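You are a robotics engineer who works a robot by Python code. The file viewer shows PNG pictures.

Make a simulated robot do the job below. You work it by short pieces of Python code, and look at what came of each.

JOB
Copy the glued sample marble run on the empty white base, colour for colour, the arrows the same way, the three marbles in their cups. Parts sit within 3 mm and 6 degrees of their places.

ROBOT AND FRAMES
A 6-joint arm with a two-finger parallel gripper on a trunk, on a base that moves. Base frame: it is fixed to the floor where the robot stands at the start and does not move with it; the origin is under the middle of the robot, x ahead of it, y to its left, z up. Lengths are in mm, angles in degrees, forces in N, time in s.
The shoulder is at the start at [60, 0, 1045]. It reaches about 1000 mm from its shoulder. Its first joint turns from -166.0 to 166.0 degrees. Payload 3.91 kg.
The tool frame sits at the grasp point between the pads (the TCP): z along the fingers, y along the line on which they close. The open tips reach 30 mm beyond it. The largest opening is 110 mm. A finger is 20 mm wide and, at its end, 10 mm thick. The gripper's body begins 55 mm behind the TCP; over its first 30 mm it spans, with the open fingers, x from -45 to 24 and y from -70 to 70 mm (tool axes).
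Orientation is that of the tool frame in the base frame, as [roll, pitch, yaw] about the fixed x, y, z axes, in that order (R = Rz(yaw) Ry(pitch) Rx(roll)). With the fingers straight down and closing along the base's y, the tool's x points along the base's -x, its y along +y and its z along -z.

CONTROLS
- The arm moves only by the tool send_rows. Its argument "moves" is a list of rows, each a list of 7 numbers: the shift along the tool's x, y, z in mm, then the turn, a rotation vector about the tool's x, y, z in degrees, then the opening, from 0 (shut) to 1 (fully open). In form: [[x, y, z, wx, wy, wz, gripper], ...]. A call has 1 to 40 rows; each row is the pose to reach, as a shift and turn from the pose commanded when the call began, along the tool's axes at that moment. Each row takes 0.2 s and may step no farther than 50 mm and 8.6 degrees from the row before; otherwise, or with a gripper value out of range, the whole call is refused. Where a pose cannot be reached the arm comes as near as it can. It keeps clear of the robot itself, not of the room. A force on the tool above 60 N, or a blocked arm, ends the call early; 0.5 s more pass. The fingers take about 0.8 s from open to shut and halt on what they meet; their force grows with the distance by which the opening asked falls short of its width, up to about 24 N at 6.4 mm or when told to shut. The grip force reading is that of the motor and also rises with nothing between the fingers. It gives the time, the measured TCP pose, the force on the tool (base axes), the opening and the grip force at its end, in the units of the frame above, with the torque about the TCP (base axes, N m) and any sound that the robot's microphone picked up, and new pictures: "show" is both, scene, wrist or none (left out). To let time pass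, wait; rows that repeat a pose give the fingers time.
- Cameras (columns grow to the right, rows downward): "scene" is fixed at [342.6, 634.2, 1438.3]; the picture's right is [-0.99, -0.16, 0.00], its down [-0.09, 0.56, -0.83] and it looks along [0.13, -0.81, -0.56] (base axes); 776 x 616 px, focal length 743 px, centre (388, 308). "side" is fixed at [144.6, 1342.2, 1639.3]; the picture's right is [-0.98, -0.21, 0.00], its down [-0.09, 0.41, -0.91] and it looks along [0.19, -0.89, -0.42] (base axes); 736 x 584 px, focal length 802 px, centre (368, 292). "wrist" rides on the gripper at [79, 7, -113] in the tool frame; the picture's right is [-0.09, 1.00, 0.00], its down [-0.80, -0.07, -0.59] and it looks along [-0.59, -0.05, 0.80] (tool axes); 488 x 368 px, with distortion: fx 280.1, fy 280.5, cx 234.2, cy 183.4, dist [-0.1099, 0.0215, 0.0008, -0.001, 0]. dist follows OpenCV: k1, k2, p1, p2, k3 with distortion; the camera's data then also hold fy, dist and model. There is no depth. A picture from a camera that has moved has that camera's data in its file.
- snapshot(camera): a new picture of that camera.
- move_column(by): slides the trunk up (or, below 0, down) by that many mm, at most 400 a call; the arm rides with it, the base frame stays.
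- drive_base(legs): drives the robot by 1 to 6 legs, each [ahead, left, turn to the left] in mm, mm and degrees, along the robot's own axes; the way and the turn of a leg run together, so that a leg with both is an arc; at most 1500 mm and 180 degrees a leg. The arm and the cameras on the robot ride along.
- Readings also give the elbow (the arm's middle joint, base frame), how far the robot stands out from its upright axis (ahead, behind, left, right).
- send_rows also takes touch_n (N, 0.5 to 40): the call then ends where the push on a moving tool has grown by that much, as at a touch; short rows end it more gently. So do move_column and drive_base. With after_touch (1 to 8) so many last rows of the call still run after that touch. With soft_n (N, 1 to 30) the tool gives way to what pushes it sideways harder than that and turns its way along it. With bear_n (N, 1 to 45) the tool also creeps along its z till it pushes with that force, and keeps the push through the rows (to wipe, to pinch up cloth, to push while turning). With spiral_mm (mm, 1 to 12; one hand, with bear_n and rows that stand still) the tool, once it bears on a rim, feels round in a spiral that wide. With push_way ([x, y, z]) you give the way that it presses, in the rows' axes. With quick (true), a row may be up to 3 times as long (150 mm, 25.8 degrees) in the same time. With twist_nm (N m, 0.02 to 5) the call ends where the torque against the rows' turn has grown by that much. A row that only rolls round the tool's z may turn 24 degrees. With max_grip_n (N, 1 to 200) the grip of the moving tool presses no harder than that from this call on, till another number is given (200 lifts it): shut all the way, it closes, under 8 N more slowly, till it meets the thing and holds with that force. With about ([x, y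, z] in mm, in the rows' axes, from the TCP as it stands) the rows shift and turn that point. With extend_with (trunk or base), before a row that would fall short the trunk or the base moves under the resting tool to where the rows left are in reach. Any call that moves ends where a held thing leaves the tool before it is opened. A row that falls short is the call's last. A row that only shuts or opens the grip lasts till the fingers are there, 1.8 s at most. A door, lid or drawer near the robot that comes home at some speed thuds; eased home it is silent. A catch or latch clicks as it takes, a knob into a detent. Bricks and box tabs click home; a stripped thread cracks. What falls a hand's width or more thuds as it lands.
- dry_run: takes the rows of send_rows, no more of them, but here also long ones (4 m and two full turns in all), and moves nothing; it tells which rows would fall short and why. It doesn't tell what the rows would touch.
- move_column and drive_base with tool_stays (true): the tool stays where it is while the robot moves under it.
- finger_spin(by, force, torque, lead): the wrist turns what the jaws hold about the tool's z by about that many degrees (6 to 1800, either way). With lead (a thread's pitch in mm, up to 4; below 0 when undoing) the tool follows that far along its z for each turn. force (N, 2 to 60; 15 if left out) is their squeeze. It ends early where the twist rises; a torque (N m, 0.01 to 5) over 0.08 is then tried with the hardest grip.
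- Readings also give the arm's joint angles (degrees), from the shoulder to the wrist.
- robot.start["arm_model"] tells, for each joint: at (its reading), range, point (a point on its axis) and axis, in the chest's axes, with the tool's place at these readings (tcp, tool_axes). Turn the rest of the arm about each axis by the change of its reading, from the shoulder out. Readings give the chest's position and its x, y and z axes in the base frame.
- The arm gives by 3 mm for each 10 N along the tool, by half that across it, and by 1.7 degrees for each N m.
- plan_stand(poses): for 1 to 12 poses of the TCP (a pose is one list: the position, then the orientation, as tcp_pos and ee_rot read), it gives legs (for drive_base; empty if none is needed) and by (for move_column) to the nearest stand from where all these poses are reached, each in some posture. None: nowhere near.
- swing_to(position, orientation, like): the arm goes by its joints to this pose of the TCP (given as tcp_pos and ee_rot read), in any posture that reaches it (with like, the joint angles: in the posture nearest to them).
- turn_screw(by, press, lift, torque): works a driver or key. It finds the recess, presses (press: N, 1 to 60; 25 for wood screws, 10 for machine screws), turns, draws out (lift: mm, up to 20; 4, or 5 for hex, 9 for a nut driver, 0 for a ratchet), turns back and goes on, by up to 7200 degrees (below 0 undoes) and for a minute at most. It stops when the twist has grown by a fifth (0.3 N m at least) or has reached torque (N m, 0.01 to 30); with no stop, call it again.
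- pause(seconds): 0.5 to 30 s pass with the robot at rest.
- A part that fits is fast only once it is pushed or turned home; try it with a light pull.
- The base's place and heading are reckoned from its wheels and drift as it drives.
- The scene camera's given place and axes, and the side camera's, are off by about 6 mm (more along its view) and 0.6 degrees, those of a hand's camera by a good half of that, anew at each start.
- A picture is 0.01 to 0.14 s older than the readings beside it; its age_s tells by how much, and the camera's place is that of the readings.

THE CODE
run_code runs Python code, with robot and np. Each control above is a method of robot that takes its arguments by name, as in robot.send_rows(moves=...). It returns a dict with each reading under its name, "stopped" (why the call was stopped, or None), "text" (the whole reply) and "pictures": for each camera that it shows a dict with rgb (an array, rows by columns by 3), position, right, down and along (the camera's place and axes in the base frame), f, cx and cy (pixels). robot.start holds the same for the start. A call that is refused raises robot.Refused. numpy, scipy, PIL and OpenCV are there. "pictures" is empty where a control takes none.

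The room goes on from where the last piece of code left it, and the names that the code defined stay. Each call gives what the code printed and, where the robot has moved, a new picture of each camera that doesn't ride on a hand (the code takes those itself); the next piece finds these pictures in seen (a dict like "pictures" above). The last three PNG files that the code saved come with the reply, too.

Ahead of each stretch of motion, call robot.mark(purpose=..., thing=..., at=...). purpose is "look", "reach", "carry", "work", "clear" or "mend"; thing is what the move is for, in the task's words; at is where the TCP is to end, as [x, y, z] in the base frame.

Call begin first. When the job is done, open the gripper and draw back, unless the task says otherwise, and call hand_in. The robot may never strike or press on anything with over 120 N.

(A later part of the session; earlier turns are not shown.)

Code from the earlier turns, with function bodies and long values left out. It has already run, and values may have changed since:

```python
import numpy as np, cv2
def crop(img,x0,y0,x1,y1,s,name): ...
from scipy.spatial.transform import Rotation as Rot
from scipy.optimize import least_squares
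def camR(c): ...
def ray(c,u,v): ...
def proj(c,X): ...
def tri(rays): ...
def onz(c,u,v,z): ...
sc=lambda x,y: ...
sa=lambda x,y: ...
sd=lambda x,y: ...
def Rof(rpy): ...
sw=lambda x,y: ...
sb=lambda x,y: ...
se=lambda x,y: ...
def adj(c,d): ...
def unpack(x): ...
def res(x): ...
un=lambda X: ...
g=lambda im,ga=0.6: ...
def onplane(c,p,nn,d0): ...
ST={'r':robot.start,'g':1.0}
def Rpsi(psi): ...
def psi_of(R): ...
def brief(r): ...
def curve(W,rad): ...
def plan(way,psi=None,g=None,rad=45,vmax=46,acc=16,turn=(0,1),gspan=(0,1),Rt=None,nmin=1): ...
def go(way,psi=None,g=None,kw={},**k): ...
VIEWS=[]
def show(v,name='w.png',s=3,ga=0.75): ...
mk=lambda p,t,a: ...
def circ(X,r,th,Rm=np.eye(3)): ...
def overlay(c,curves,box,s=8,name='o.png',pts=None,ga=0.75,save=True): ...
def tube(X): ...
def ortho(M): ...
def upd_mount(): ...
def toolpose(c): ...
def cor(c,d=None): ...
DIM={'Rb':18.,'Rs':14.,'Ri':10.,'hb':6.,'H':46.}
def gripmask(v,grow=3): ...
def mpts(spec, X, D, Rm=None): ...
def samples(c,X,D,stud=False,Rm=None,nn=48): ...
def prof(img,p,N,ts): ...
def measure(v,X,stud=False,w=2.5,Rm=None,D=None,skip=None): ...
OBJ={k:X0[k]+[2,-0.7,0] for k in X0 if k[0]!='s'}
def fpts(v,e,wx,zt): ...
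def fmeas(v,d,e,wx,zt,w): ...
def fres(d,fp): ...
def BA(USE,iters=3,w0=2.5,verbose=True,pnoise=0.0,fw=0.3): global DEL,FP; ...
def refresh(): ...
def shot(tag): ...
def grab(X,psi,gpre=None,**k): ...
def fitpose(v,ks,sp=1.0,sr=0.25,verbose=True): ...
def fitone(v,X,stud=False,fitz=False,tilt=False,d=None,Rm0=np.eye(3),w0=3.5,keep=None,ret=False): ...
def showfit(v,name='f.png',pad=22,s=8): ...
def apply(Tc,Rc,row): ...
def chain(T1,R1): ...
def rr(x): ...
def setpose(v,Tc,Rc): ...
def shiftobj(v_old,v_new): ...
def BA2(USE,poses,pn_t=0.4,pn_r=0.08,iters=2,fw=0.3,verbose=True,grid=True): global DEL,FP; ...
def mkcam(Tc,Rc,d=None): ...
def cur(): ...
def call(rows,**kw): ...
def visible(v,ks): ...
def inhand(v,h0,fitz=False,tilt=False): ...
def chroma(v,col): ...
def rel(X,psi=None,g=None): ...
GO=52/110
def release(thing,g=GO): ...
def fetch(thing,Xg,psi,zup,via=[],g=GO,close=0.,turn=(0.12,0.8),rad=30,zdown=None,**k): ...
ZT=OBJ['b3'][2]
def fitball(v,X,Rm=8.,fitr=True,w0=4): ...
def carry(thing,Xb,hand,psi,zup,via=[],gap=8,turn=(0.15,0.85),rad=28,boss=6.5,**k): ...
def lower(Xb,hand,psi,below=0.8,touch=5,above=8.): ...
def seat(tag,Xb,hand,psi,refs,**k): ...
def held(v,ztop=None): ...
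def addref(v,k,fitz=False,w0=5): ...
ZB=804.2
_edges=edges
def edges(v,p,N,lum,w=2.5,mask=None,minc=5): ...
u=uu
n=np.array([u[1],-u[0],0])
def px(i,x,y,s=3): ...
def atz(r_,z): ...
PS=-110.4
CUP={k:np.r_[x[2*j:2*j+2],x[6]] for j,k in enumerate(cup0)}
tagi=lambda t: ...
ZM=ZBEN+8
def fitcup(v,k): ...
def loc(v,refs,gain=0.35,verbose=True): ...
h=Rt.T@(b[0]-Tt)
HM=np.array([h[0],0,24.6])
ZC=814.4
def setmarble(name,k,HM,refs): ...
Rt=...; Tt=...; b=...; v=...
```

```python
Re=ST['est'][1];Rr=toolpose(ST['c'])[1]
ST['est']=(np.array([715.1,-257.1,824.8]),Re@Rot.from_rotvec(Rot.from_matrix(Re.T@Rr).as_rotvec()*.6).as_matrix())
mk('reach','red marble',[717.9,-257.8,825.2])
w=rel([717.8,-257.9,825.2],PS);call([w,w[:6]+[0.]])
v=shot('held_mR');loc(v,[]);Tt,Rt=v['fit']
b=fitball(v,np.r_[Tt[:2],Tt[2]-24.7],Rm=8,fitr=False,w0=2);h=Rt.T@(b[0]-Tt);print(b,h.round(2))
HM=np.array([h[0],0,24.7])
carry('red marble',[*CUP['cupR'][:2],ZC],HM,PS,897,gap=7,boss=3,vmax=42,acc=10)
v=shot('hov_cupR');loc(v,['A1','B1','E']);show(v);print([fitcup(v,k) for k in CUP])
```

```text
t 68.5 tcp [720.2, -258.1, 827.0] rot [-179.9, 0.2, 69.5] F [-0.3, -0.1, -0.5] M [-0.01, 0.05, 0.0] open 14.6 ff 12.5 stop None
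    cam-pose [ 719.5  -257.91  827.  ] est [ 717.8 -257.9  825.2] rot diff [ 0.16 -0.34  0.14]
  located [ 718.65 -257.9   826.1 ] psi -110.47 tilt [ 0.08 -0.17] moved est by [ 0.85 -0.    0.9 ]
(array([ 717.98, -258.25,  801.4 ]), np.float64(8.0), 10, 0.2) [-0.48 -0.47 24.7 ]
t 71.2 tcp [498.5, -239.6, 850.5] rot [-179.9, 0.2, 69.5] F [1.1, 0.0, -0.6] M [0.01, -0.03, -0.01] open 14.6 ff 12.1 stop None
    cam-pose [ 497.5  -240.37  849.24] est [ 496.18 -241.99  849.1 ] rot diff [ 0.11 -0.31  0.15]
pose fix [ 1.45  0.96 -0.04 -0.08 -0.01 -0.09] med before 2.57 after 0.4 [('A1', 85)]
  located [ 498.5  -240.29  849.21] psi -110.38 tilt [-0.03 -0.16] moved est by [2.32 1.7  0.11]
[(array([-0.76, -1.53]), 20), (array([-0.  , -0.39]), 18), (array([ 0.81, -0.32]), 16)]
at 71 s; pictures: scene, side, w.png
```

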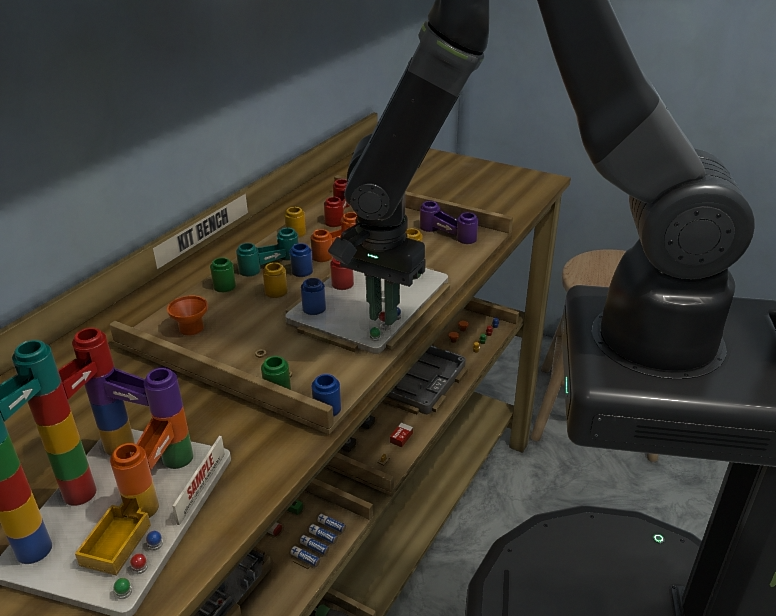

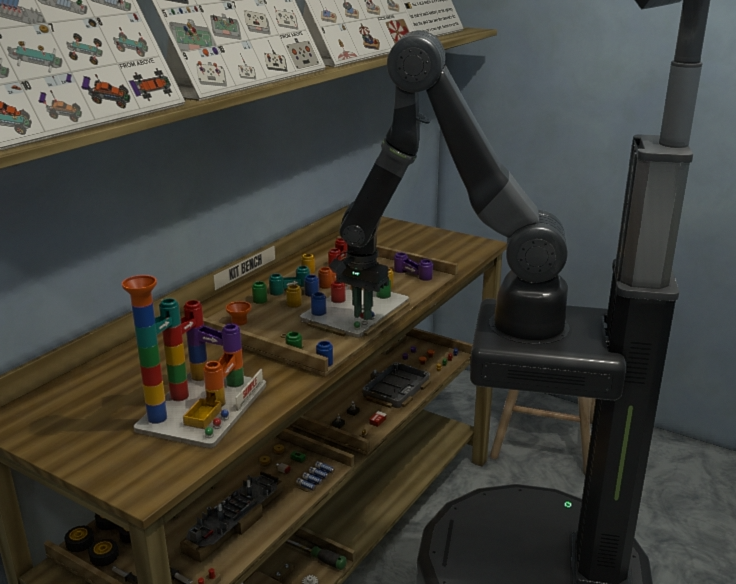

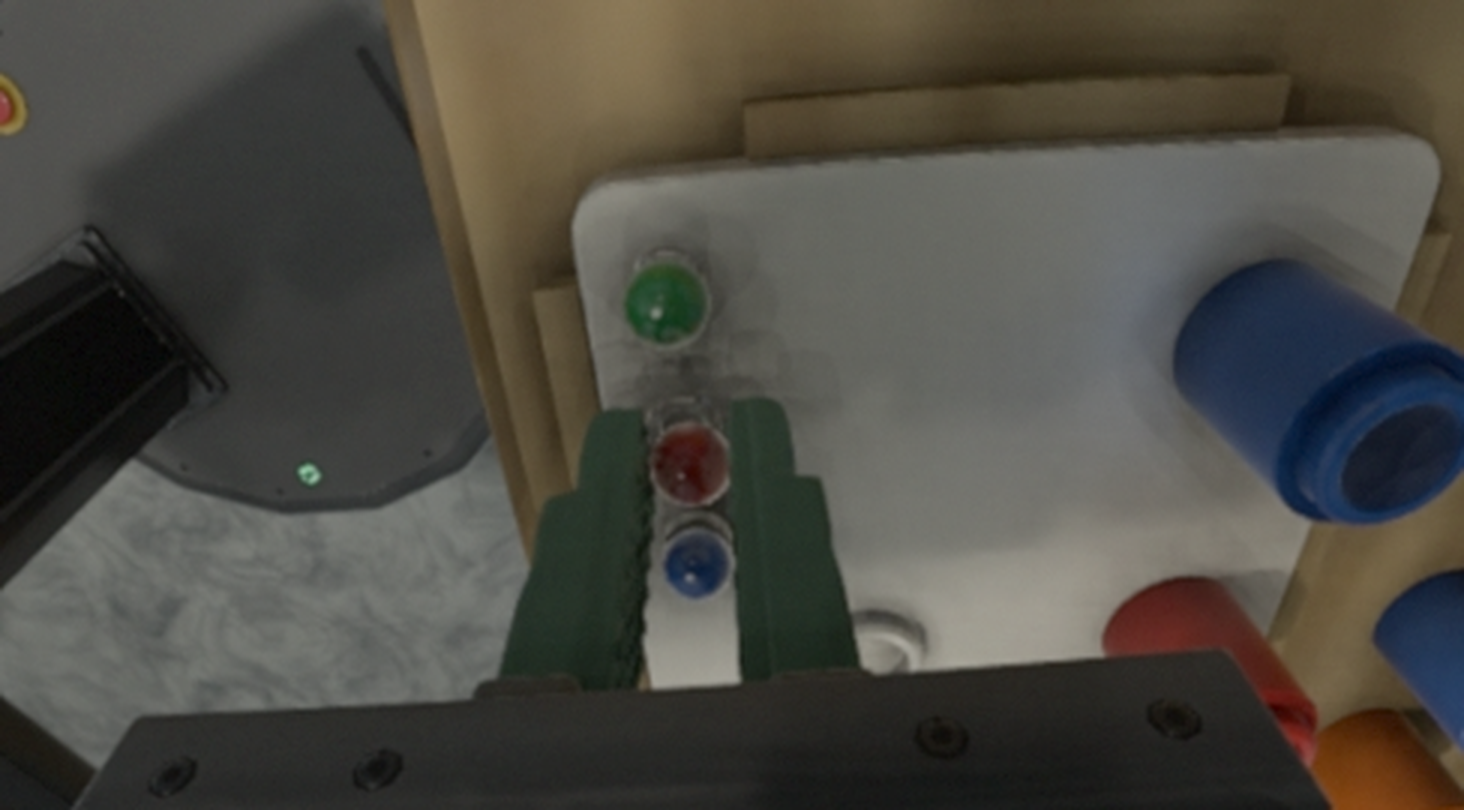

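```python
ST['est']=(np.array([498.2,-240.9,849.2]),ST['est'][1])
ok=setmarble('red marble','cupR',HM,['A1','B1','E'])
if ok: release('red marble',28/110)
v=shot('rel_cupR');overlay(v['c'],[],(180,70,290,220),6,'a.png')
# the tray's heading on the bench
def traymodel(X,ang,Rm=np.eye(3),D=None):
    D=D or TR;a=np.array([np.cos(np.radians(ang)),np.sin(np.radians(ang)),0]);b=np.array([-a[1],a[0],0]);z=np.array([0,0,D['h']-47.])
    ln=lambda p,q:X+np.linspace(p,q,14)@Rm.T
    return [ln(a*(D['l0']+3)+b*D['w']+z,a*(D['l1']-3)+b*D['w']+z),ln(a*(D['l0']+3)-b*D['w']+z,a*(D['l1']-3)-b*D['w']+z),ln(a*D['l1']+b*(D['w']-3)+z,a*D['l1']-b*(D['w']-3)+z)]
TR={'w':21.,'l0':22.,'l1':86.,'h':20.}
def p3(t,x,y,s=3): return ray(cor(tagi(t)['c']),x/s,y/s)
for nm,L in{'farL':[('hovC1',374,574),('hovD1',1163,638),('hovB1',105,595),('at_mG',1417,194)],'farR':[('hovD1',1186,505),('hovB1',243,575)],'nearR':[('hovC1',443,294),('hovB1',101,341)],'nearL':[('hovC1',260,345),('at_mG',1015,251)]}.items():
    X,e=tri([p3(*l) for l in L]);d=X-OBJ['tray'];print(nm,X.round(1),np.round(e,1),'u',round(d@u,1),'n',round(d@n,1))
```

```text
seat tcp [ 496.18 -241.99  839.1 ]
t 73.1 tcp [497.0, -241.4, 841.5] rot [179.9, 0.2, 69.5] F [0.4, -1.4, 0.4] M [0.0, -0.02, 0.03] open 14.6 ff 11.8 stop stopped in row 5: the force on the tool changed by as much as was asked; the commanded pose now lies on the row's line, as far along as the tool got
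    stopped in row 5: the force on the tool changed by as much as was asked; the commanded pose now lies on the row's line, as far along as the tool got
    cam-pose [ 495.41 -242.31  839.61] est [ 496.21 -241.86  840.56] rot diff [-0.06 -0.16  0.15]
pose fix [ 0.19  0.68  0.03 -0.08 -0.02 -0.03] med before 1.16 after 0.32 [('A1', 70)]
  located [ 496.67 -242.31  840.06] psi -110.45 tilt [-0.11 -0.1 ] moved est by [ 0.49 -0.32 -0.49]
  off [ 0.49 -0.32  0.96] [(array([0.29, 2.6 ]), 16), (array([ 0.31, -1.09]), 11), (array([ 0.95, -0.32]), 15)]
t 73.8 tcp [496.8, -241.7, 839.8] rot [-180.0, 0.2, 69.5] F [-0.3, -0.2, 0.1] M [-0.01, 0.03, -0.03] open 27.8 ff 0.1 stop None
    mean force: [0.15, 0.2, 0.09]
    cam-pose [ 495.51 -243.13  839.49] est [ 496.37 -242.12  840.56] rot diff [ 0.04 -0.11  0.13]
farL [ 566.6 -518.9  811.3] [0.4 0.1 0.5 0.4] u -13.8 n 86.4
farR [ 571.3 -459.6  828.6] [0.1 0.1] u 43.4 n 70.1
nearR [ 514.4 -460.5  810.4] [0.2 0.2] u 22.7 n 17.0
nearL [ 505.  -503.2  809.8] [0.7 0.7] u -20.6 n 23.1
at 74 s; pictures: scene, side, a.png
```

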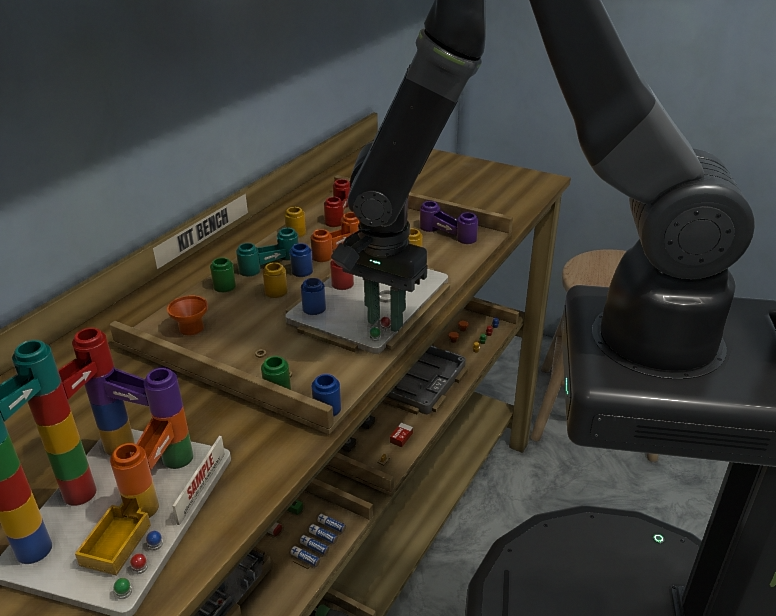

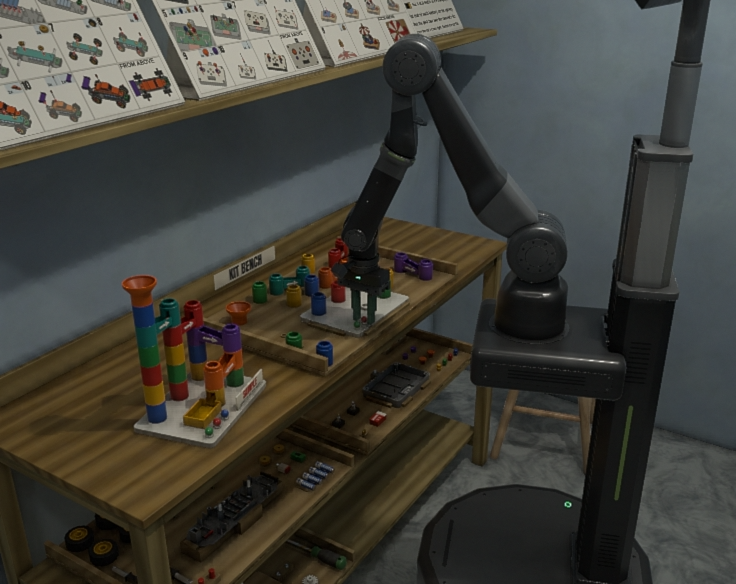

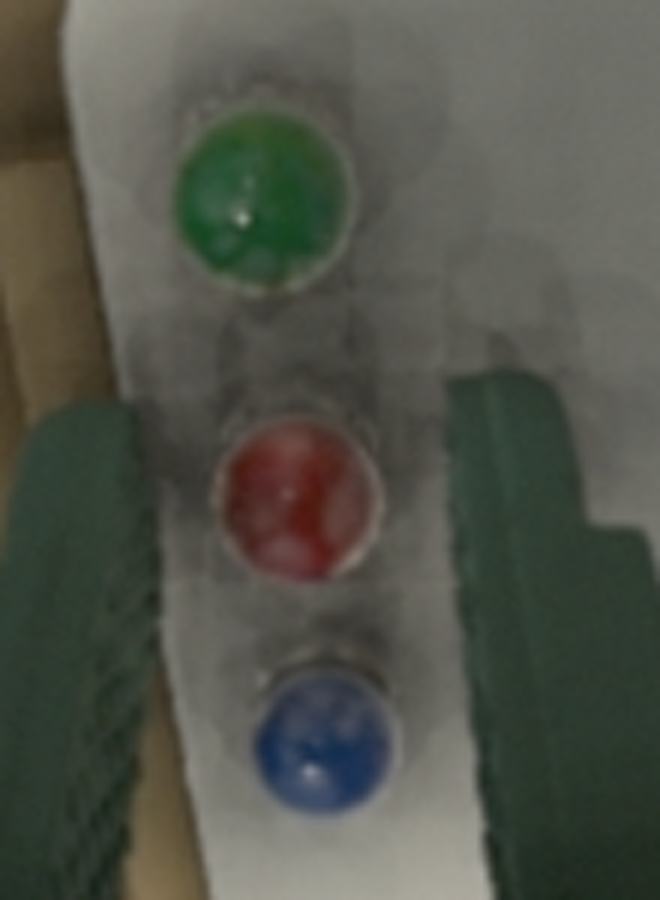

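```python
TR={'w':22.,'l0':20.,'l1':84.,'h':18.}
def linefit(items,fun,x0,prior,iters=4,w0=3.5):
    # items: (view, [line indices]); fun(x)-> list of 3D polylines
    x=np.array(x0,float)
    for it in range(iters):
        M=[];L=fun(x)
        for v,js in items:
            c=cor(v['c'])
            if 'mask' not in v: v['mask']=gripmask(v)
            for j in js:
                p=proj(c,L[j]);d=np.gradient(p,axis=0);N=np.c_[d[:,1],-d[:,0]];N/=np.linalg.norm(N,axis=1)[:,None]
                q,ok=_edges(v,p,N,np.zeros(len(p),bool),w0 if it==0 else 2,v['mask'],4);M.append((v,c,j,N,q,ok))
        def f(y):
            L=fun(y);return np.concatenate([np.sum((proj(c,L[j])-q)*N,1)[ok]/.3 for v,c,j,N,q,ok in M]+[(y-np.array(x0))/np.array(prior)])
        s=least_squares(f,x,loss='cauchy');x=s.x
    L=fun(x)
    for v,js in items: v['last']=(cor(v['c']),np.vstack([L[j] for j in js]),np.vstack([m[4][m[5]] for m in M if m[0] is v]))
    return x,sum(int(m[5].sum()) for m in M),round(float(np.median(abs(s.fun))*.3),2)
x,nq,m=linefit([(tagi('hovC1'),[1,2]),(tagi('hovD1'),[1,2]),(tagi('hovB1'),[1,2]),(tagi('at_mG'),[1,2])],lambda x:traymodel(OBJ['tray'],x[0],D={'w':x[1],'l0':20,'l1':x[2],'h':x[3]}),[-14.3,22,84,18],[5,.5,2,1])
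print(x.round(2),nq,m);showfit(tagi('hovC1'),'a.png',pad=40,s=6);TRA=x[0];TR.update(w=x[1],l1=x[2],h=x[3])
T0=cur()[0];rows,pp=plan([[T0[0],T0[1],915],[*OBJ['tray'][:2],915],[*OBJ['tray'][:2],840]],TRA-180,GO,rad=30,turn=(0.12,0.8));print(len(rows),robot.dry_run(moves=[[float(a) for a in w] for w in rows])['text'])
```

```text
[-14.63  19.51  82.2   18.99] 83 0.18
18 every row is in reach
at 74 s; pictures: scene, side, a.png
```

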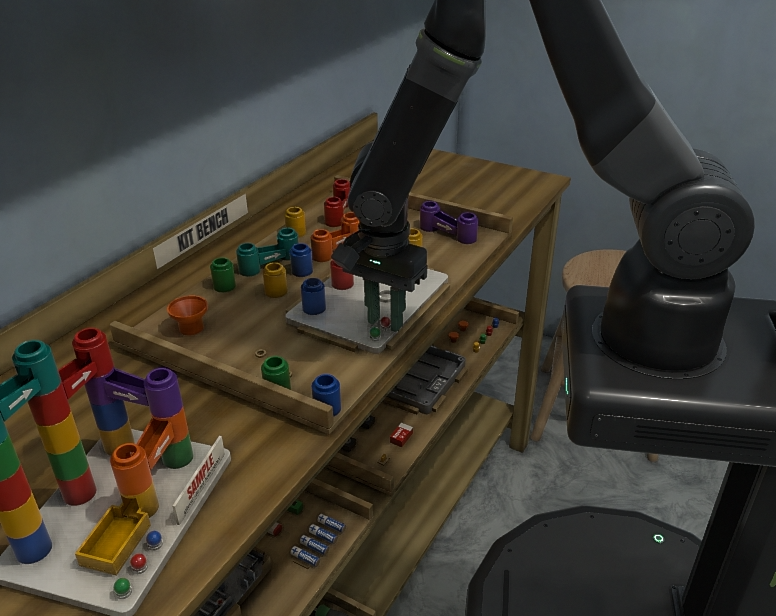

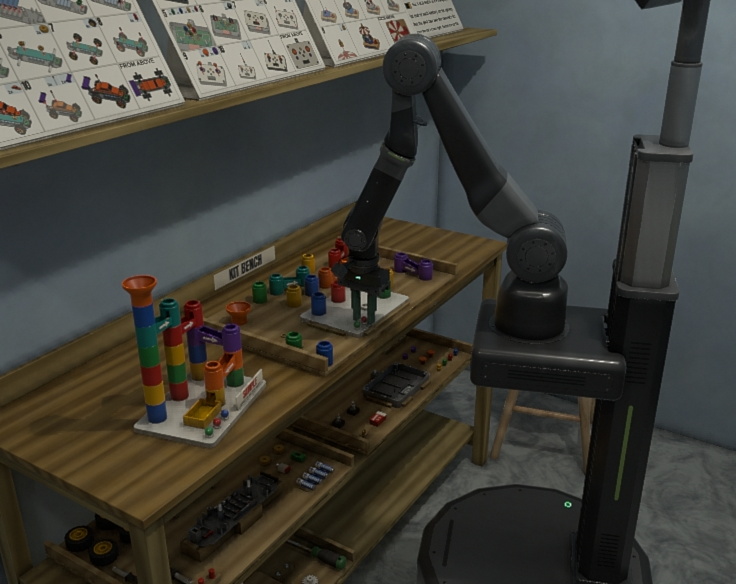

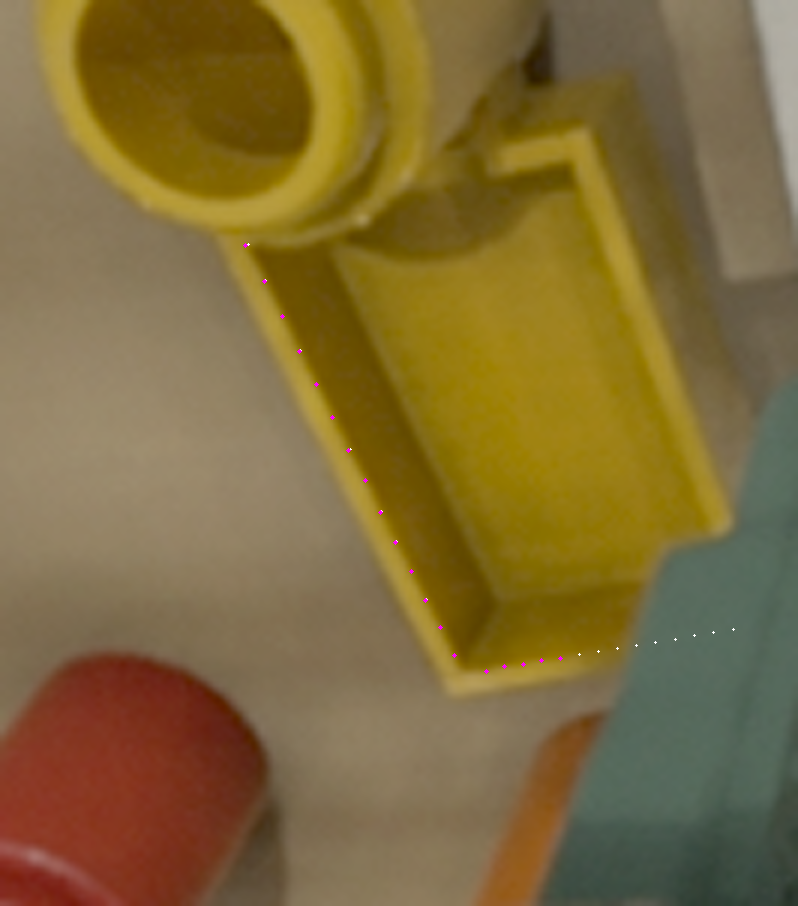

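```python
fetch_kw={}
def fetch(thing,Xg,psi,zup,via=[],g=GO,close=0.,turn=(0.12,0.8),rad=30,zdown=None,kw={},acc=11,**k):
    T0,_=cur();Xg=np.array(Xg,float);mk('reach',thing,Xg)
    way=[[T0[0],T0[1],zup]]+via+[[Xg[0],Xg[1],zup if zdown is None else zdown],Xg]
    rows,pp=plan(way,psi,g,rad=rad,turn=turn,gspan=(0.2,0.6),acc=acc,**k)
    if close is not None: rows.append(rows[-1][:6]+[close])
    return call(rows,**kw)
fetch('yellow tray',[*OBJ['tray'][:2],ZT+0.5],TRA-180,918,kw=dict(max_grip_n=200))
v=shot('held_tray');loc(v,['C1','D1','B1','r1','purE']);show(v);HAND=held(v);showfit(v)
```

```text
t 79.6 tcp [490.8, -475.8, 838.4] rot [-180.0, 0.1, -14.6] F [0.5, -0.1, 0.2] M [-0.02, -0.03, 0.03] open 33.9 ff 24.4 stop None
    cam-pose [ 489.3  -476.58  838.47] est [ 490.5  -475.8   839.87] rot diff [-0.07 -0.06 -0.07]
pose fix [ 0.59  0.86  0.21 -0.04  0.03  0.01] med before 1.75 after 0.46 [('C1', 91)]
  located [ 490.31 -477.24  838.91] psi -194.61 tilt [-0.07  0.  ] moved est by [-0.19 -1.44 -0.96]
  in hand top [-0.22  0.26 -0.21] bottom [-0.22  0.26 46.38] 71 0.57
at 80 s; pictures: scene, side, w.png, f.png
```

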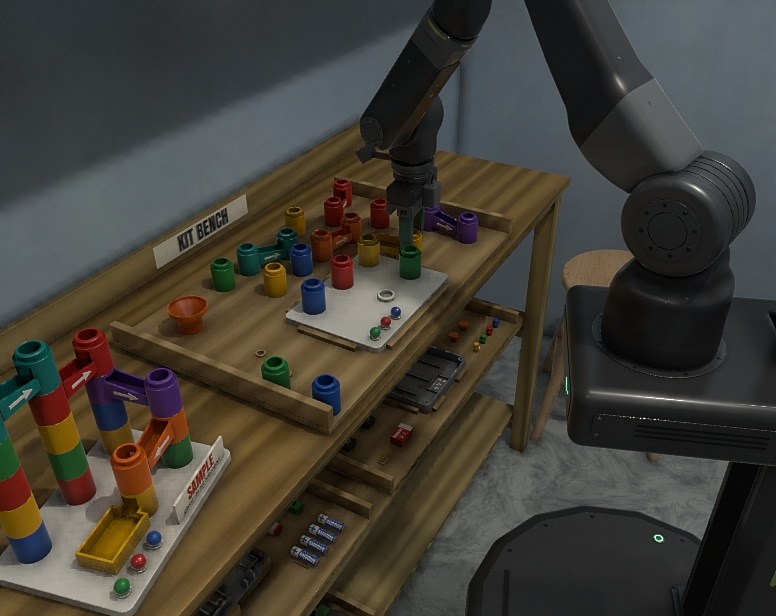

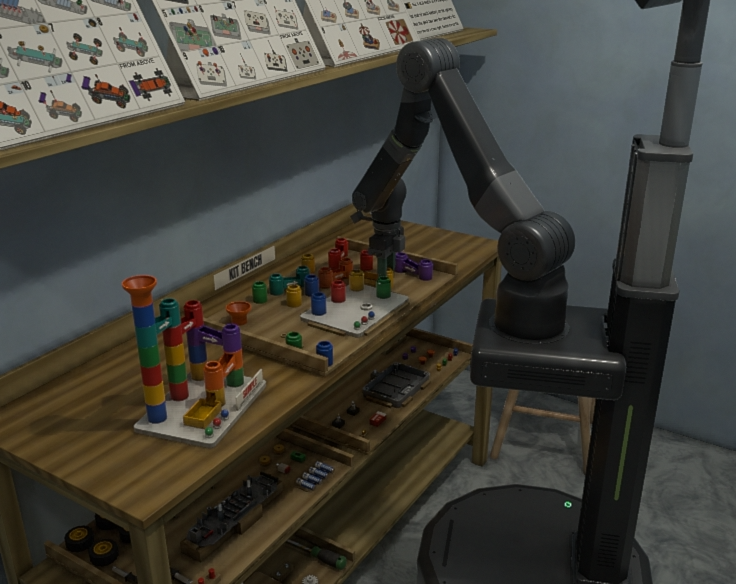

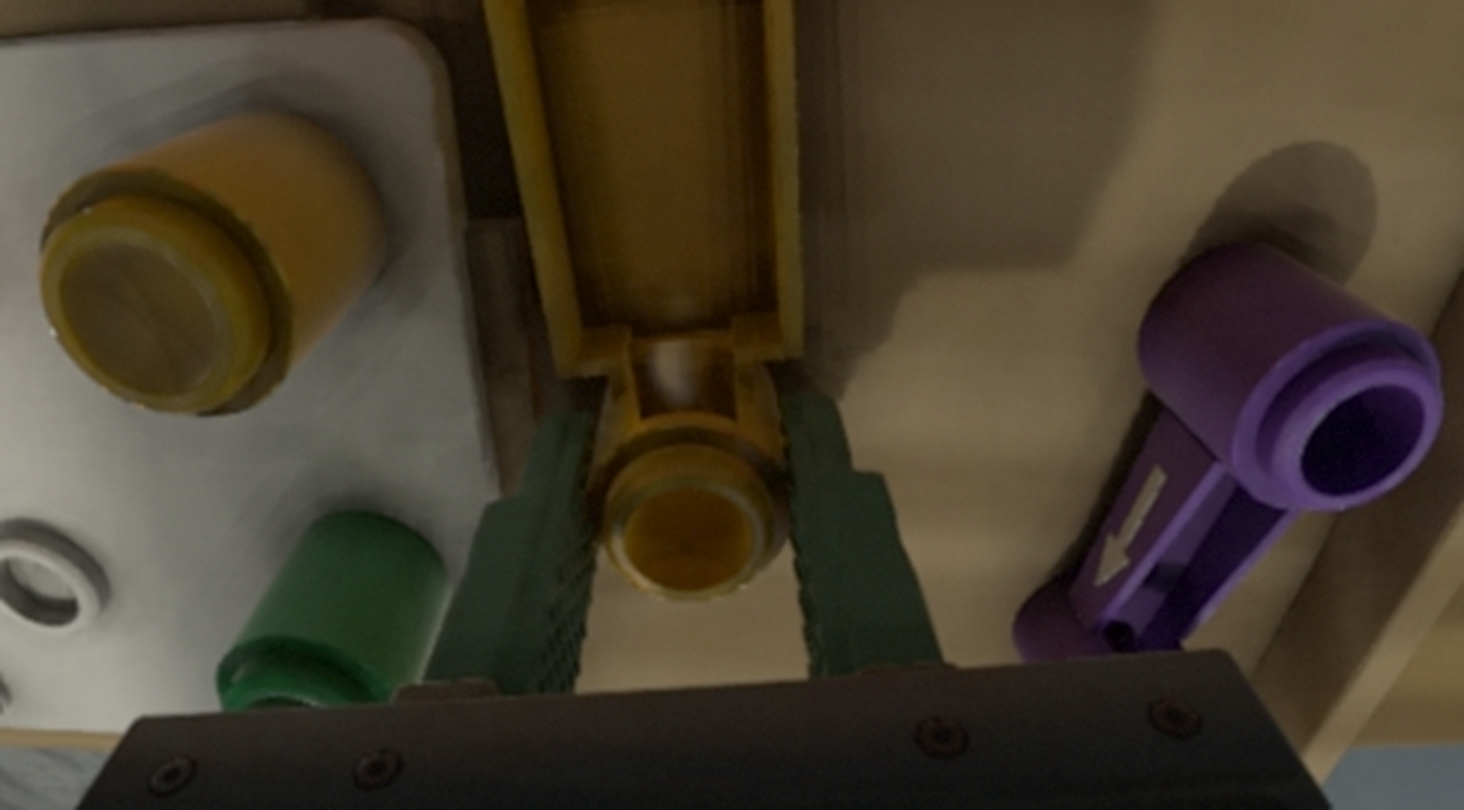

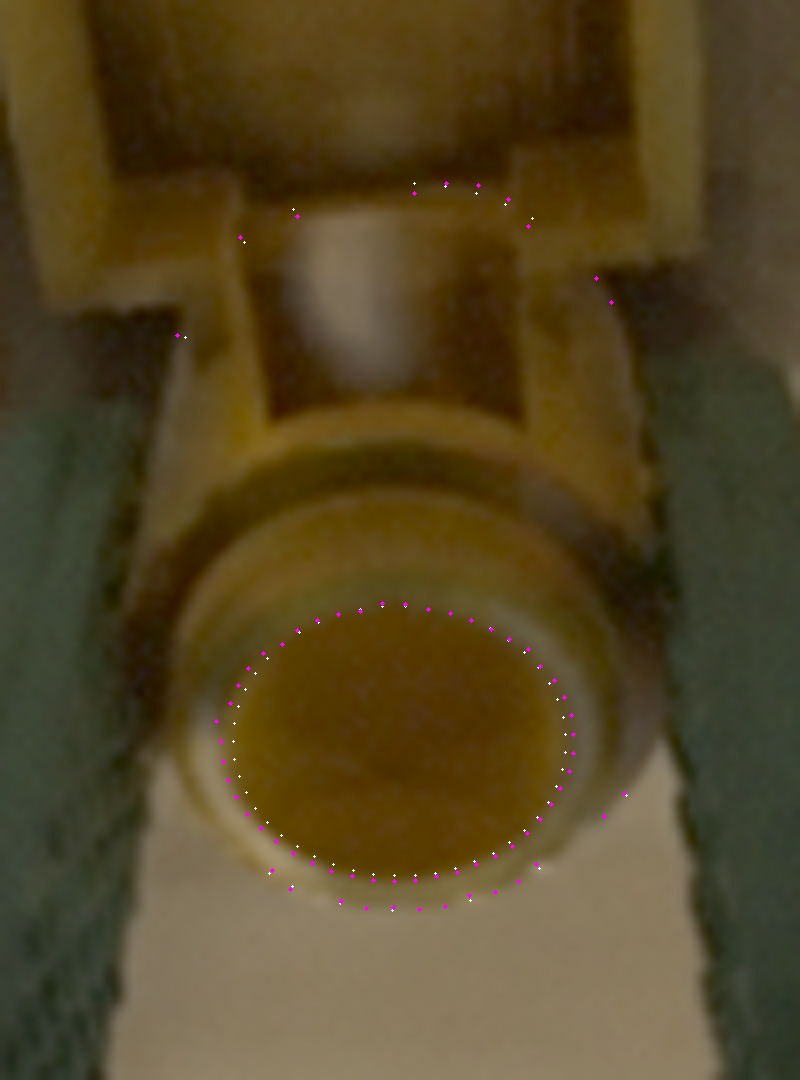

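```python
v=VIEWS[-1];Tt,Rt=v['fit'];HAND=np.array([-0.3,0.1,46.4]);top=Tt+Rt@np.array([-0.3,0.1,-0.2])
x,nq,m=linefit([(v,[0,1])],lambda x:traymodel(top,x[0],D={'w':x[1],'l0':22,'l1':76,'h':18.5}),[-14.6,22],[5,1],w0=2.5);print(x,nq,m);showfit(v,'a.png',pad=15,s=6)
x2,nq,m=linefit([(v,[0,1])],lambda x:traymodel(top,x[0],D={'w':x[1],'l0':24,'l1':76,'h':18.5}),[-14.6,19.3],[5,1],w0=2.5);print(x2,nq,m)
OBJ['purS']=addref(v,'purS')[0]
dang=(x[0]+x2[0])/2-(psi_of(Rt)+180);print('tray heading in hand',dang)
ROW=np.degrees(np.arctan2(u[1],u[0]));PT=ROW-180-dang;print(PT)
carry('yellow tray',[*OBJ['E'][:2],ZB],HAND,PT,925,turn=(0.17,0.75),gap=5,acc=10)
v=shot('hovE1');loc(v,['A1','B1','C1','D1']);show(v)
```

```text
[-14.36261975  22.36365396] 28 0.07
[-14.40683924  18.21463838] 14 0.1
   purS [ 471.99 -587.19  839.37] 117 0.27 moved [-1.  -1.7  0. ]
tray heading in hand 0.22038957428450168
-110.65356029436029
t 84.5 tcp [508.5, -322.0, 863.1] rot [180.0, 0.3, 69.5] F [0.1, 0.7, -0.8] M [0.01, -0.01, -0.04] open 33.9 ff 23.6 stop None
    cam-pose [ 508.23 -320.34  861.95] est [ 509.02 -321.66  862.1 ] rot diff [ 0.05 -0.18 -0.22]
pose fix [ 0.23  0.18 -0.58 -0.03 -0.04 -0.01] med before 0.59 after 0.33 [('B1', 97)]
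  located [ 508.91 -320.94  862.66] psi -110.53 tilt [ 0.   -0.13] moved est by [-0.11  0.72  0.56]
at 85 s; pictures: scene, side, a.png, w.png
```

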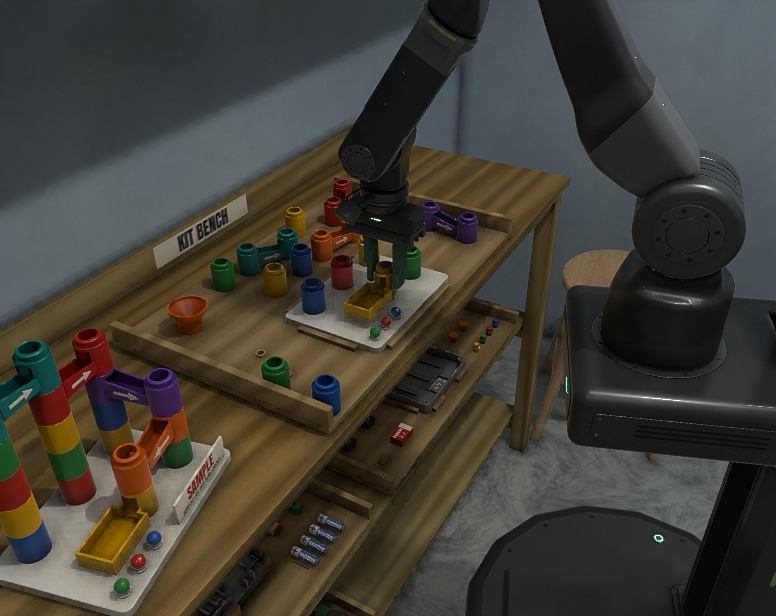

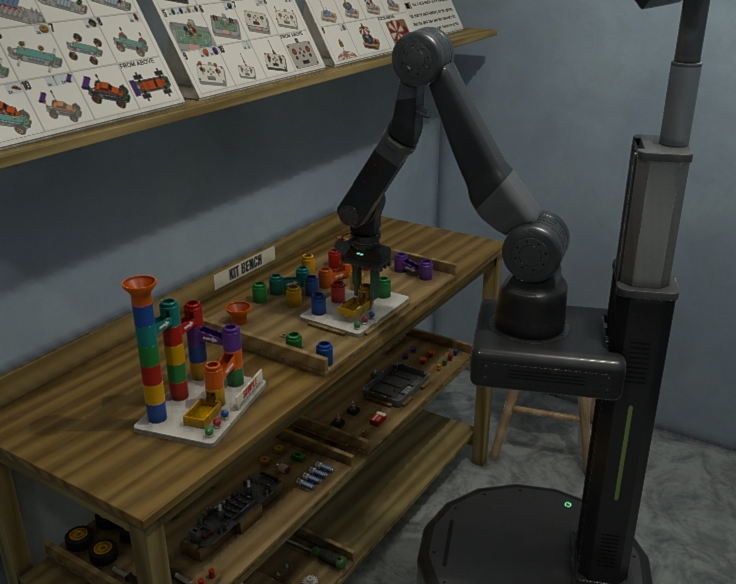

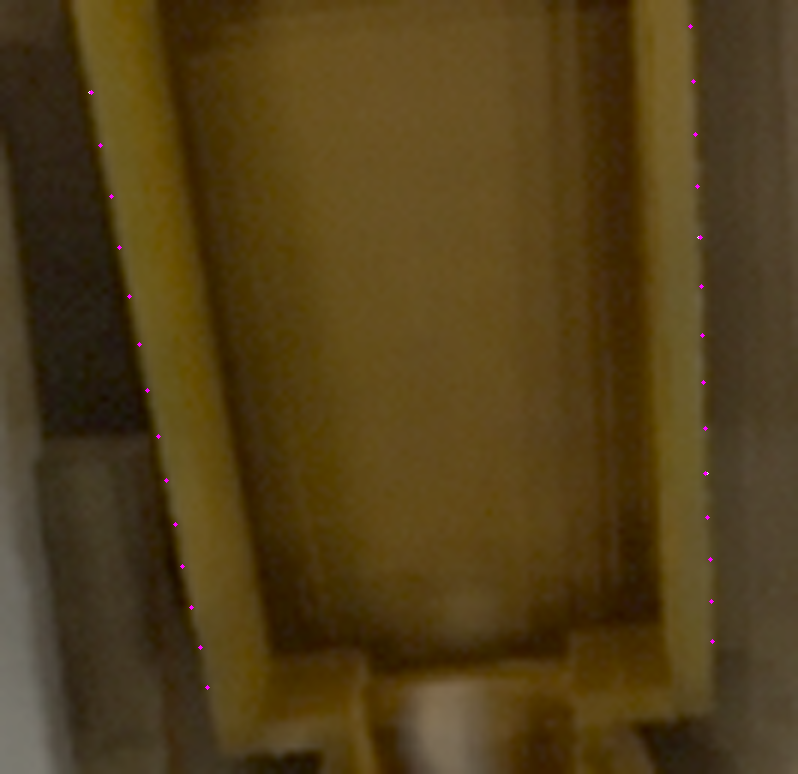

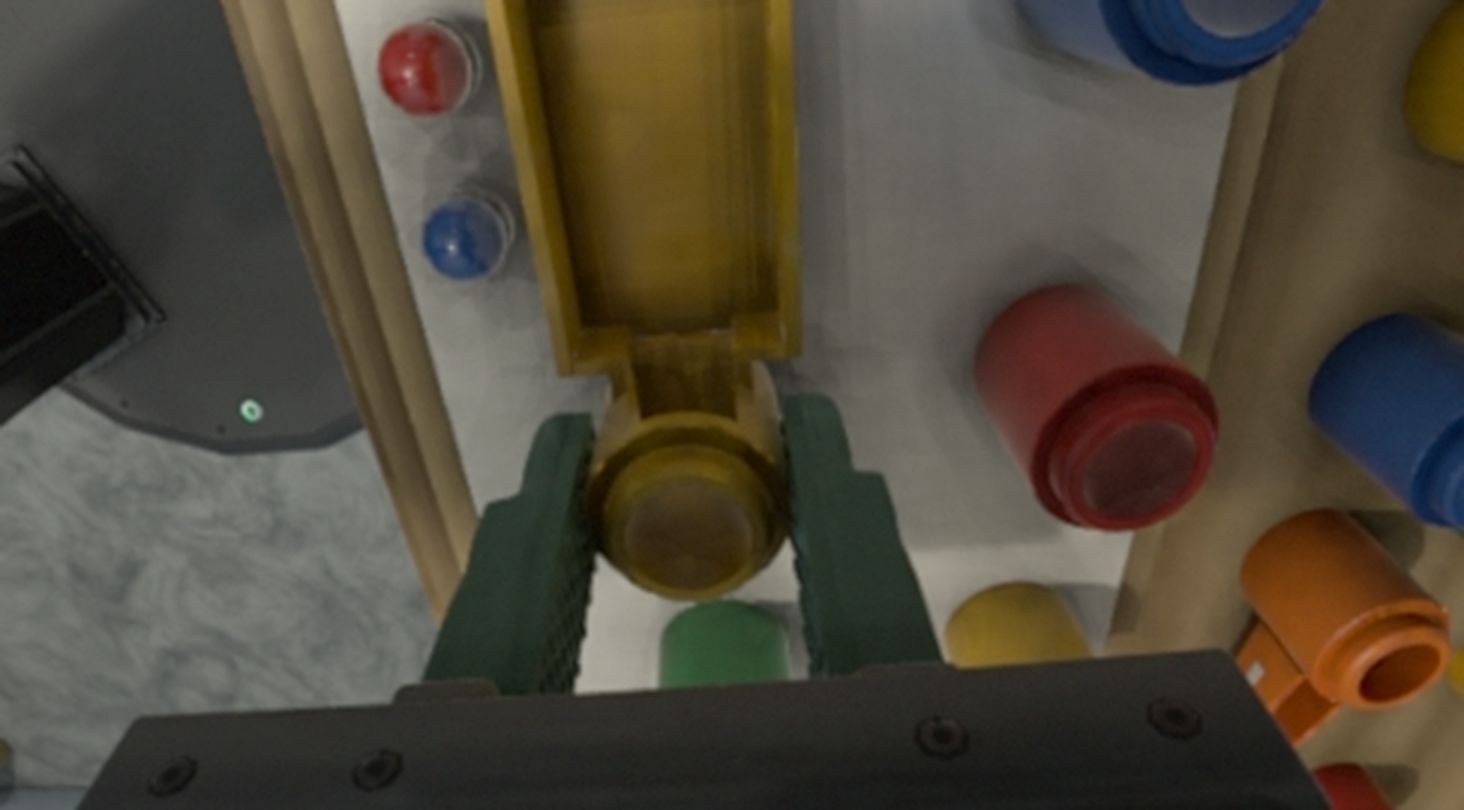

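```python
def seat(tag,Xb,hand,psi,refs,**k):
    r,Tg=lower(Xb,hand,psi,**k)
    if r['stopped']: ST['est']=(np.r_[Tg[:2],ST['est'][0][2]],ST['est'][1])
    e=ST['est'];v=shot('down'+tag)
    if not r['stopped']: ST['est']=(e[0]+[0,0,max(0,r['wrist_force'][2])*.33],e[1])
    Tf,Rf=loc(v,refs,gain=0.5);ST['est']=(np.r_[ST['est'][0][:2],e[0][2]],ST['est'][1])
    Xn=Tf+Rf@hand;print('  part foot off by',(Xn-Xb).round(2))
    return (abs(Xn[2]-Xb[2])<1.8 and np.linalg.norm(Xn[:2]-Xb[:2])<1.8),Xn
ok,Xn=seat('E1',np.r_[OBJ['E'][:2],ZB],HAND,PT,['A1','B1','C1','D1'])
if ok: OBJ['E1']=np.r_[Xn[:2],850.7];release('yellow tray')
def fitmulti(k,tags,w0=4,z=None,fitz=False):
    x=OBJ[k].copy()
    if z: x[2]=z
    z0=x[2]
    for it in range(4):
        M=[]
        for t_ in tags:
            v=tagi(t_);s_,N,q=measure(v,x,False,w0 if it==0 else 2)
            if len(q)>8: M.append((cor(v['c']),s_,N,q))
        if not M: print(k,'unseen');return OBJ[k]
        f=lambda y:np.concatenate([np.sum((proj(c,mpts(s_,y,DIM))-q)*N,1)/.3 for c,s_,N,q in M]+[[(y[2]-z0)/(fitz or .01)]])
        s=least_squares(f,x,loss='cauchy');x=s.x
    print(k,x.round(2),'moved',(x-OBJ[k]).round(1),[len(m[3]) for m in M],round(float(np.median(abs(s.fun))*.3),2));return x
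for k,tg in{'y3':['held_r2','hovC1','hovA1'],'b1':['held_r2','hovE1','hovB1'],'orS':['hovE1','hovA1'],'orE':['hovD1','hovB1'],'g1':['at_mR','at_mB'],'r1':['hovC1','at_mG2'],'D1':['held_tray','hovE1'],'C1':['held_tray','hovD1']}.items():
    x=fitmulti(k,tg)
    if k[0].islower(): OBJ[k]=x
```

```text
seat tcp [ 509.02 -321.66  850.6 ]
t 86.2 tcp [509.1, -321.2, 850.0] rot [180.0, 0.3, 69.6] F [-0.4, 0.7, -0.4] M [0.01, -0.04, 0.03] open 33.9 ff 23.8 stop None
    cam-pose [ 508.7  -321.52  849.26] est [ 509.02 -321.66  849.8 ] rot diff [ 0.05 -0.11 -0.24]
pose fix [ 0.37 -0.2  -0.89 -0.03 -0.06 -0.  ] med before 0.52 after 0.42 [('B1', 97)]
  located [ 508.82 -321.3   850.5 ] psi -110.53 tilt [-0.   -0.11] moved est by [-0.2   0.36  0.7 ]
  part foot off by [-0.23  0.27 -0.1 ]
t 86.9 tcp [508.2, -322.2, 852.0] rot [-179.9, 0.3, 69.6] F [-0.4, -0.8, -1.7] M [0.03, -0.03, -0.02] open 52.1 ff 0.1 stop None
    mean force: [0.18, -0.09, -0.29]
    cam-pose [ 508.96 -322.25  850.78] est [ 508.92 -321.48  849.8 ] rot diff [ 0.07 -0.24 -0.13]
y3 [ 689.08 -329.08  839.36] moved [ 1.2 -0.9 -0. ] [28, 39, 15] 0.48
b1 [ 664.14 -395.84  839.37] moved [ 0.9  0.  -0. ] [48, 37, 24] 0.33
orS [ 642.2  -448.99  839.37] moved [ 0.7 -0.5 -0. ] [120, 31] 0.23
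orE [ 605.11 -519.07  839.37] moved [ 0.5  0.7 -0. ] [113, 32] 0.32
g1 [ 776.05 -330.54  839.37] moved [ 0.9 -0.6 -0. ] [23, 29] 0.31
r1 [ 564.63 -582.01  839.37] moved [-0.2  0.7 -0. ] [66, 52] 0.3
D1 [ 481.6  -397.25  850.7 ] moved [-0.5 -0.1 -0. ] [29, 20] 0.25
C1 [ 555.23 -425.16  850.7 ] moved [-0.  0.  0.] [90, 95] 0.32
at 87 s; pictures: scene, side
```

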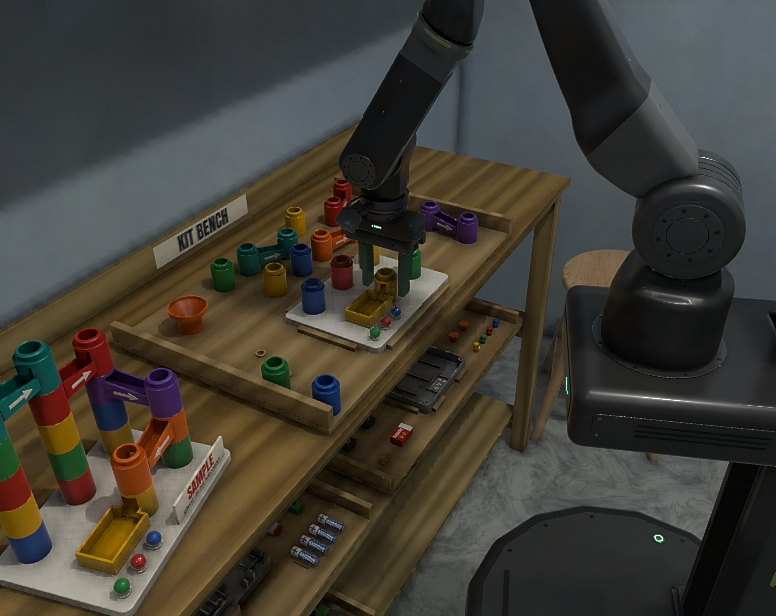

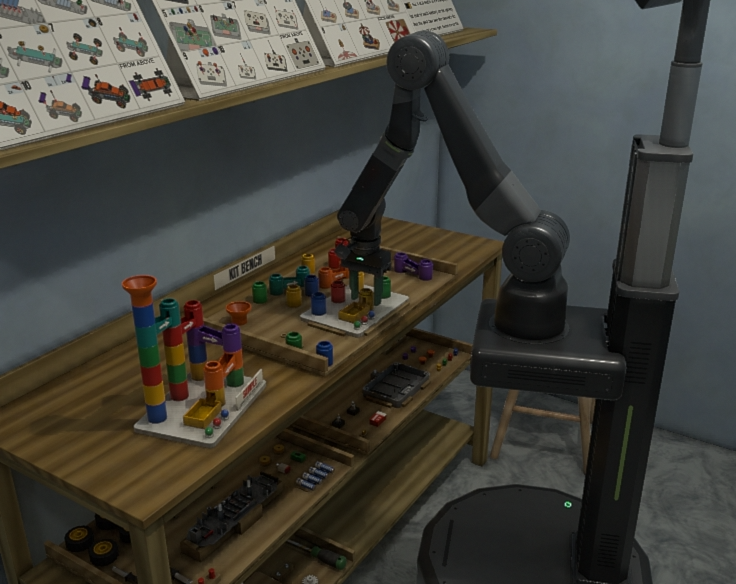

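```python
PRESENT={'A1','B1','C1','D1','E1','y3','y2','g3','g1','b1','b3','r1','orS','orE','purS','purE','redS','redE','teS','teE'}
HELD=[]   # tops of held rings in the tool frame
def hidden(cp,Pts,tops,r=19.5):
    out=np.zeros(len(Pts),bool);d=Pts-cp
    for X in tops:
        for (z1,z0,rr) in[(X[2]+0.5,X[2]-7,r-4),(X[2]-6.5,X[2]-46.3,r)]:
            t0=np.clip((z1-cp[2])/d[:,2],0,.999);t1=np.clip((z0-cp[2])/d[:,2],0,.999)
            o=X[:2]-cp[:2];ts=np.clip((d[:,:2]@o)/(d[:,:2]**2).sum(1),np.minimum(t0,t1),np.maximum(t0,t1))
            out|=(np.linalg.norm(ts[:,None]*d[:,:2]-o,axis=1)<rr)&(np.abs(t1-t0)>0.004)
    return out
def obs_(v,c,k,w,X=None):
    X=OBJ[k] if X is None else X
    q_=X-c['position'];dep=q_@c['along']
    if dep<40 or abs(q_@c['right']/dep)>1.15 or abs(q_@c['down']/dep)>0.95: return None
    if 'mask' not in v: v['mask']=gripmask(v)
    s_,N=samples(c,X,DIM,False);Pm=mpts(s_,X,DIM);Tt,Rt=toolpose(v['c'])
    tops=[OBJ[j] for j in v['present'] if j!=k]+[Tt+Rt@h for h in v['held']]
    vis=~hidden(c['position'],Pm,tops)
    if any(j!=k and np.linalg.norm(OBJ[j]-X-[0,0,40])<5 for j in v['present']): vis&=(s_[:,0]==2)&(s_[:,2]>0)
    if vis.sum()<8: return None
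    s_,N,Pm=s_[vis],N[vis],Pm[vis];q,ok=_edges(v,proj(c,Pm),N,np.zeros(len(N),bool),w,v['mask'])
    return (s_[ok],N[ok],q[ok]) if ok.sum()>=8 else None
_shot=shot
def shot(tag):
    v=_shot(tag);v['present']=set(PRESENT);v['held']=[np.array(h) for h in HELD];return v
def loc(v,refs=None,gain=0.5,draw=None,skip=()):
    Tt,Rt=toolpose(v.get('c_raw',v['c']));Te,Re=ST['est']
    Rm=Re@Rot.from_rotvec(Rot.from_matrix(Re.T@Rt).as_rotvec()*.6).as_matrix();T0=(Tt+v['T']+Te)/3;setpose(v,T0,Rm)
    ks=[k for k in (refs or sorted(v['present'])) if k in v['present'] and k in KNOWN and k not in skip];d=np.zeros(6);M=[]
    for it in range(3):
        c=mkcam(*apply(T0,Rm,d));M=[(k,o) for k in ks for o in[obs_(v,c,k,3.5 if it==0 else 2)] if o]
        if not M: break
        def rs(d,raw=False):
            c=mkcam(*apply(T0,Rm,d));r=[np.sum((proj(c,mpts(s_,OBJ[k],DIM))-q)*N,1)/0.35 for k,(s_,N,q) in M]
            if raw: return {k:(len(a),round(float(np.median(abs(a))*.35),2)) for (k,_),a in zip(M,r)}
            r=np.concatenate(r);return np.r_[np.sign(r)*np.sqrt(np.log1p(r*r))*.3,d[:3]/.8,d[3:]/.13]
        d=least_squares(rs,d).x
    Tf,Rf=apply(T0,Rm,d);v['fit']=(Tf,Rf);setpose(v,Tf,Rf);v['refs']=[k for k,_ in M]
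    if not M: gain*=.5
    ST['est']=(Te+gain*(Tf-Te),Re@Rot.from_rotvec(Rot.from_matrix(Re.T@Rf).as_rotvec()*.3).as_matrix())
    print('  located',Tf.round(2),'psi',round(psi_of(Rf),2),'tilt',Rot.from_matrix(Rpsi(psi_of(Rf)).T@Rf).as_rotvec(degrees=True)[:2].round(2),'vs est',(Tf-Te).round(2),rs(d,True) if M else 'no refs')
    if draw:
        c=cor(v['c']);overlay(c,[mpts(o[0],OBJ[k],DIM) for k,o in M],(0,0,488,250),3,draw)
    return Tf,Rf
def refit(k,tags,fitz=False,w0=4,setit=True):
    x=OBJ[k].copy();z0=x[2]
    for it in range(4):
        M=[(c,o) for t_ in tags for v in[tagi(t_)] for c in[cor(v['c'])] for o in[obs_(v,c,k,w0 if it==0 else 2,x)] if o]
        if not M: print('  ',k,'unseen');return None
        f=lambda y:np.concatenate([np.sum((proj(c,mpts(s_,y,DIM))-q)*N,1)/.3 for c,(s_,N,q) in M]+[[(y[2]-z0)/(fitz or .01)],(y[:2]-OBJ[k][:2])/3])
        s=least_squares(f,x,loss='cauchy');x=s.x
    print('  ',k,x.round(2),'moved',(x-OBJ[k]).round(1),[len(m[1][2]) for m in M],round(float(np.median(abs(s.fun))*.3),2))
    if setit: OBJ[k]=x
    return x
KNOWN={'A1','B1','C1','D1','E1','g3','b3','r1','purE','purS','orS','orE','b1'}
OBJ['D1']=np.array([481.7,-397.2,850.7])
def took(k):
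    PRESENT.discard(k);HELD[:]=[[0,0,0.]]
fetch('yellow tube',[688.7,-328.8,ZT+0.6],PS,915);took('y3')
v=shot('held_y3');loc(v,draw='w.png');HAND=held(v);showfit(v)
for k in['g1','teS','teE','b1']: refit(k,['held_y3'],setit=(k!='b1'))
```

```text
t 90.6 tcp [688.7, -330.4, 839.8] rot [179.9, 0.0, 69.6] F [0.6, -0.6, 2.6] M [-0.03, -0.01, 0.03] open 35.2 ff 24.1 stop None
    cam-pose [ 687.78 -329.3   839.53] est [ 688.7  -328.8   839.97] rot diff [-0.03  0.05 -0.  ]
  located [ 688.4  -329.37  839.65] psi -110.49 tilt [ 0.03 -0.04] vs est [-0.3  -0.57 -0.32] {'A1': (105, 0.3), 'B1': (21, 0.68), 'E1': (15, 0.84), 'b1': (13, 0.42)}
  in hand top [0.72 0.16 0.53] bottom [ 0.72  0.16 47.12] 79 0.28
   g1 [ 776.11 -331.48  839.37] moved [ 0.1 -0.9 -0. ] [96] 0.16
   teS [ 751.34 -383.9   839.37] moved [ 1.  -2.9 -0. ] [63] 0.11
   teE unseen
   b1 [ 664.59 -395.74  839.37] moved [ 0.5  0.1 -0. ] [14] 0.06
at 91 s; pictures: scene, side, w.png, f.png
```

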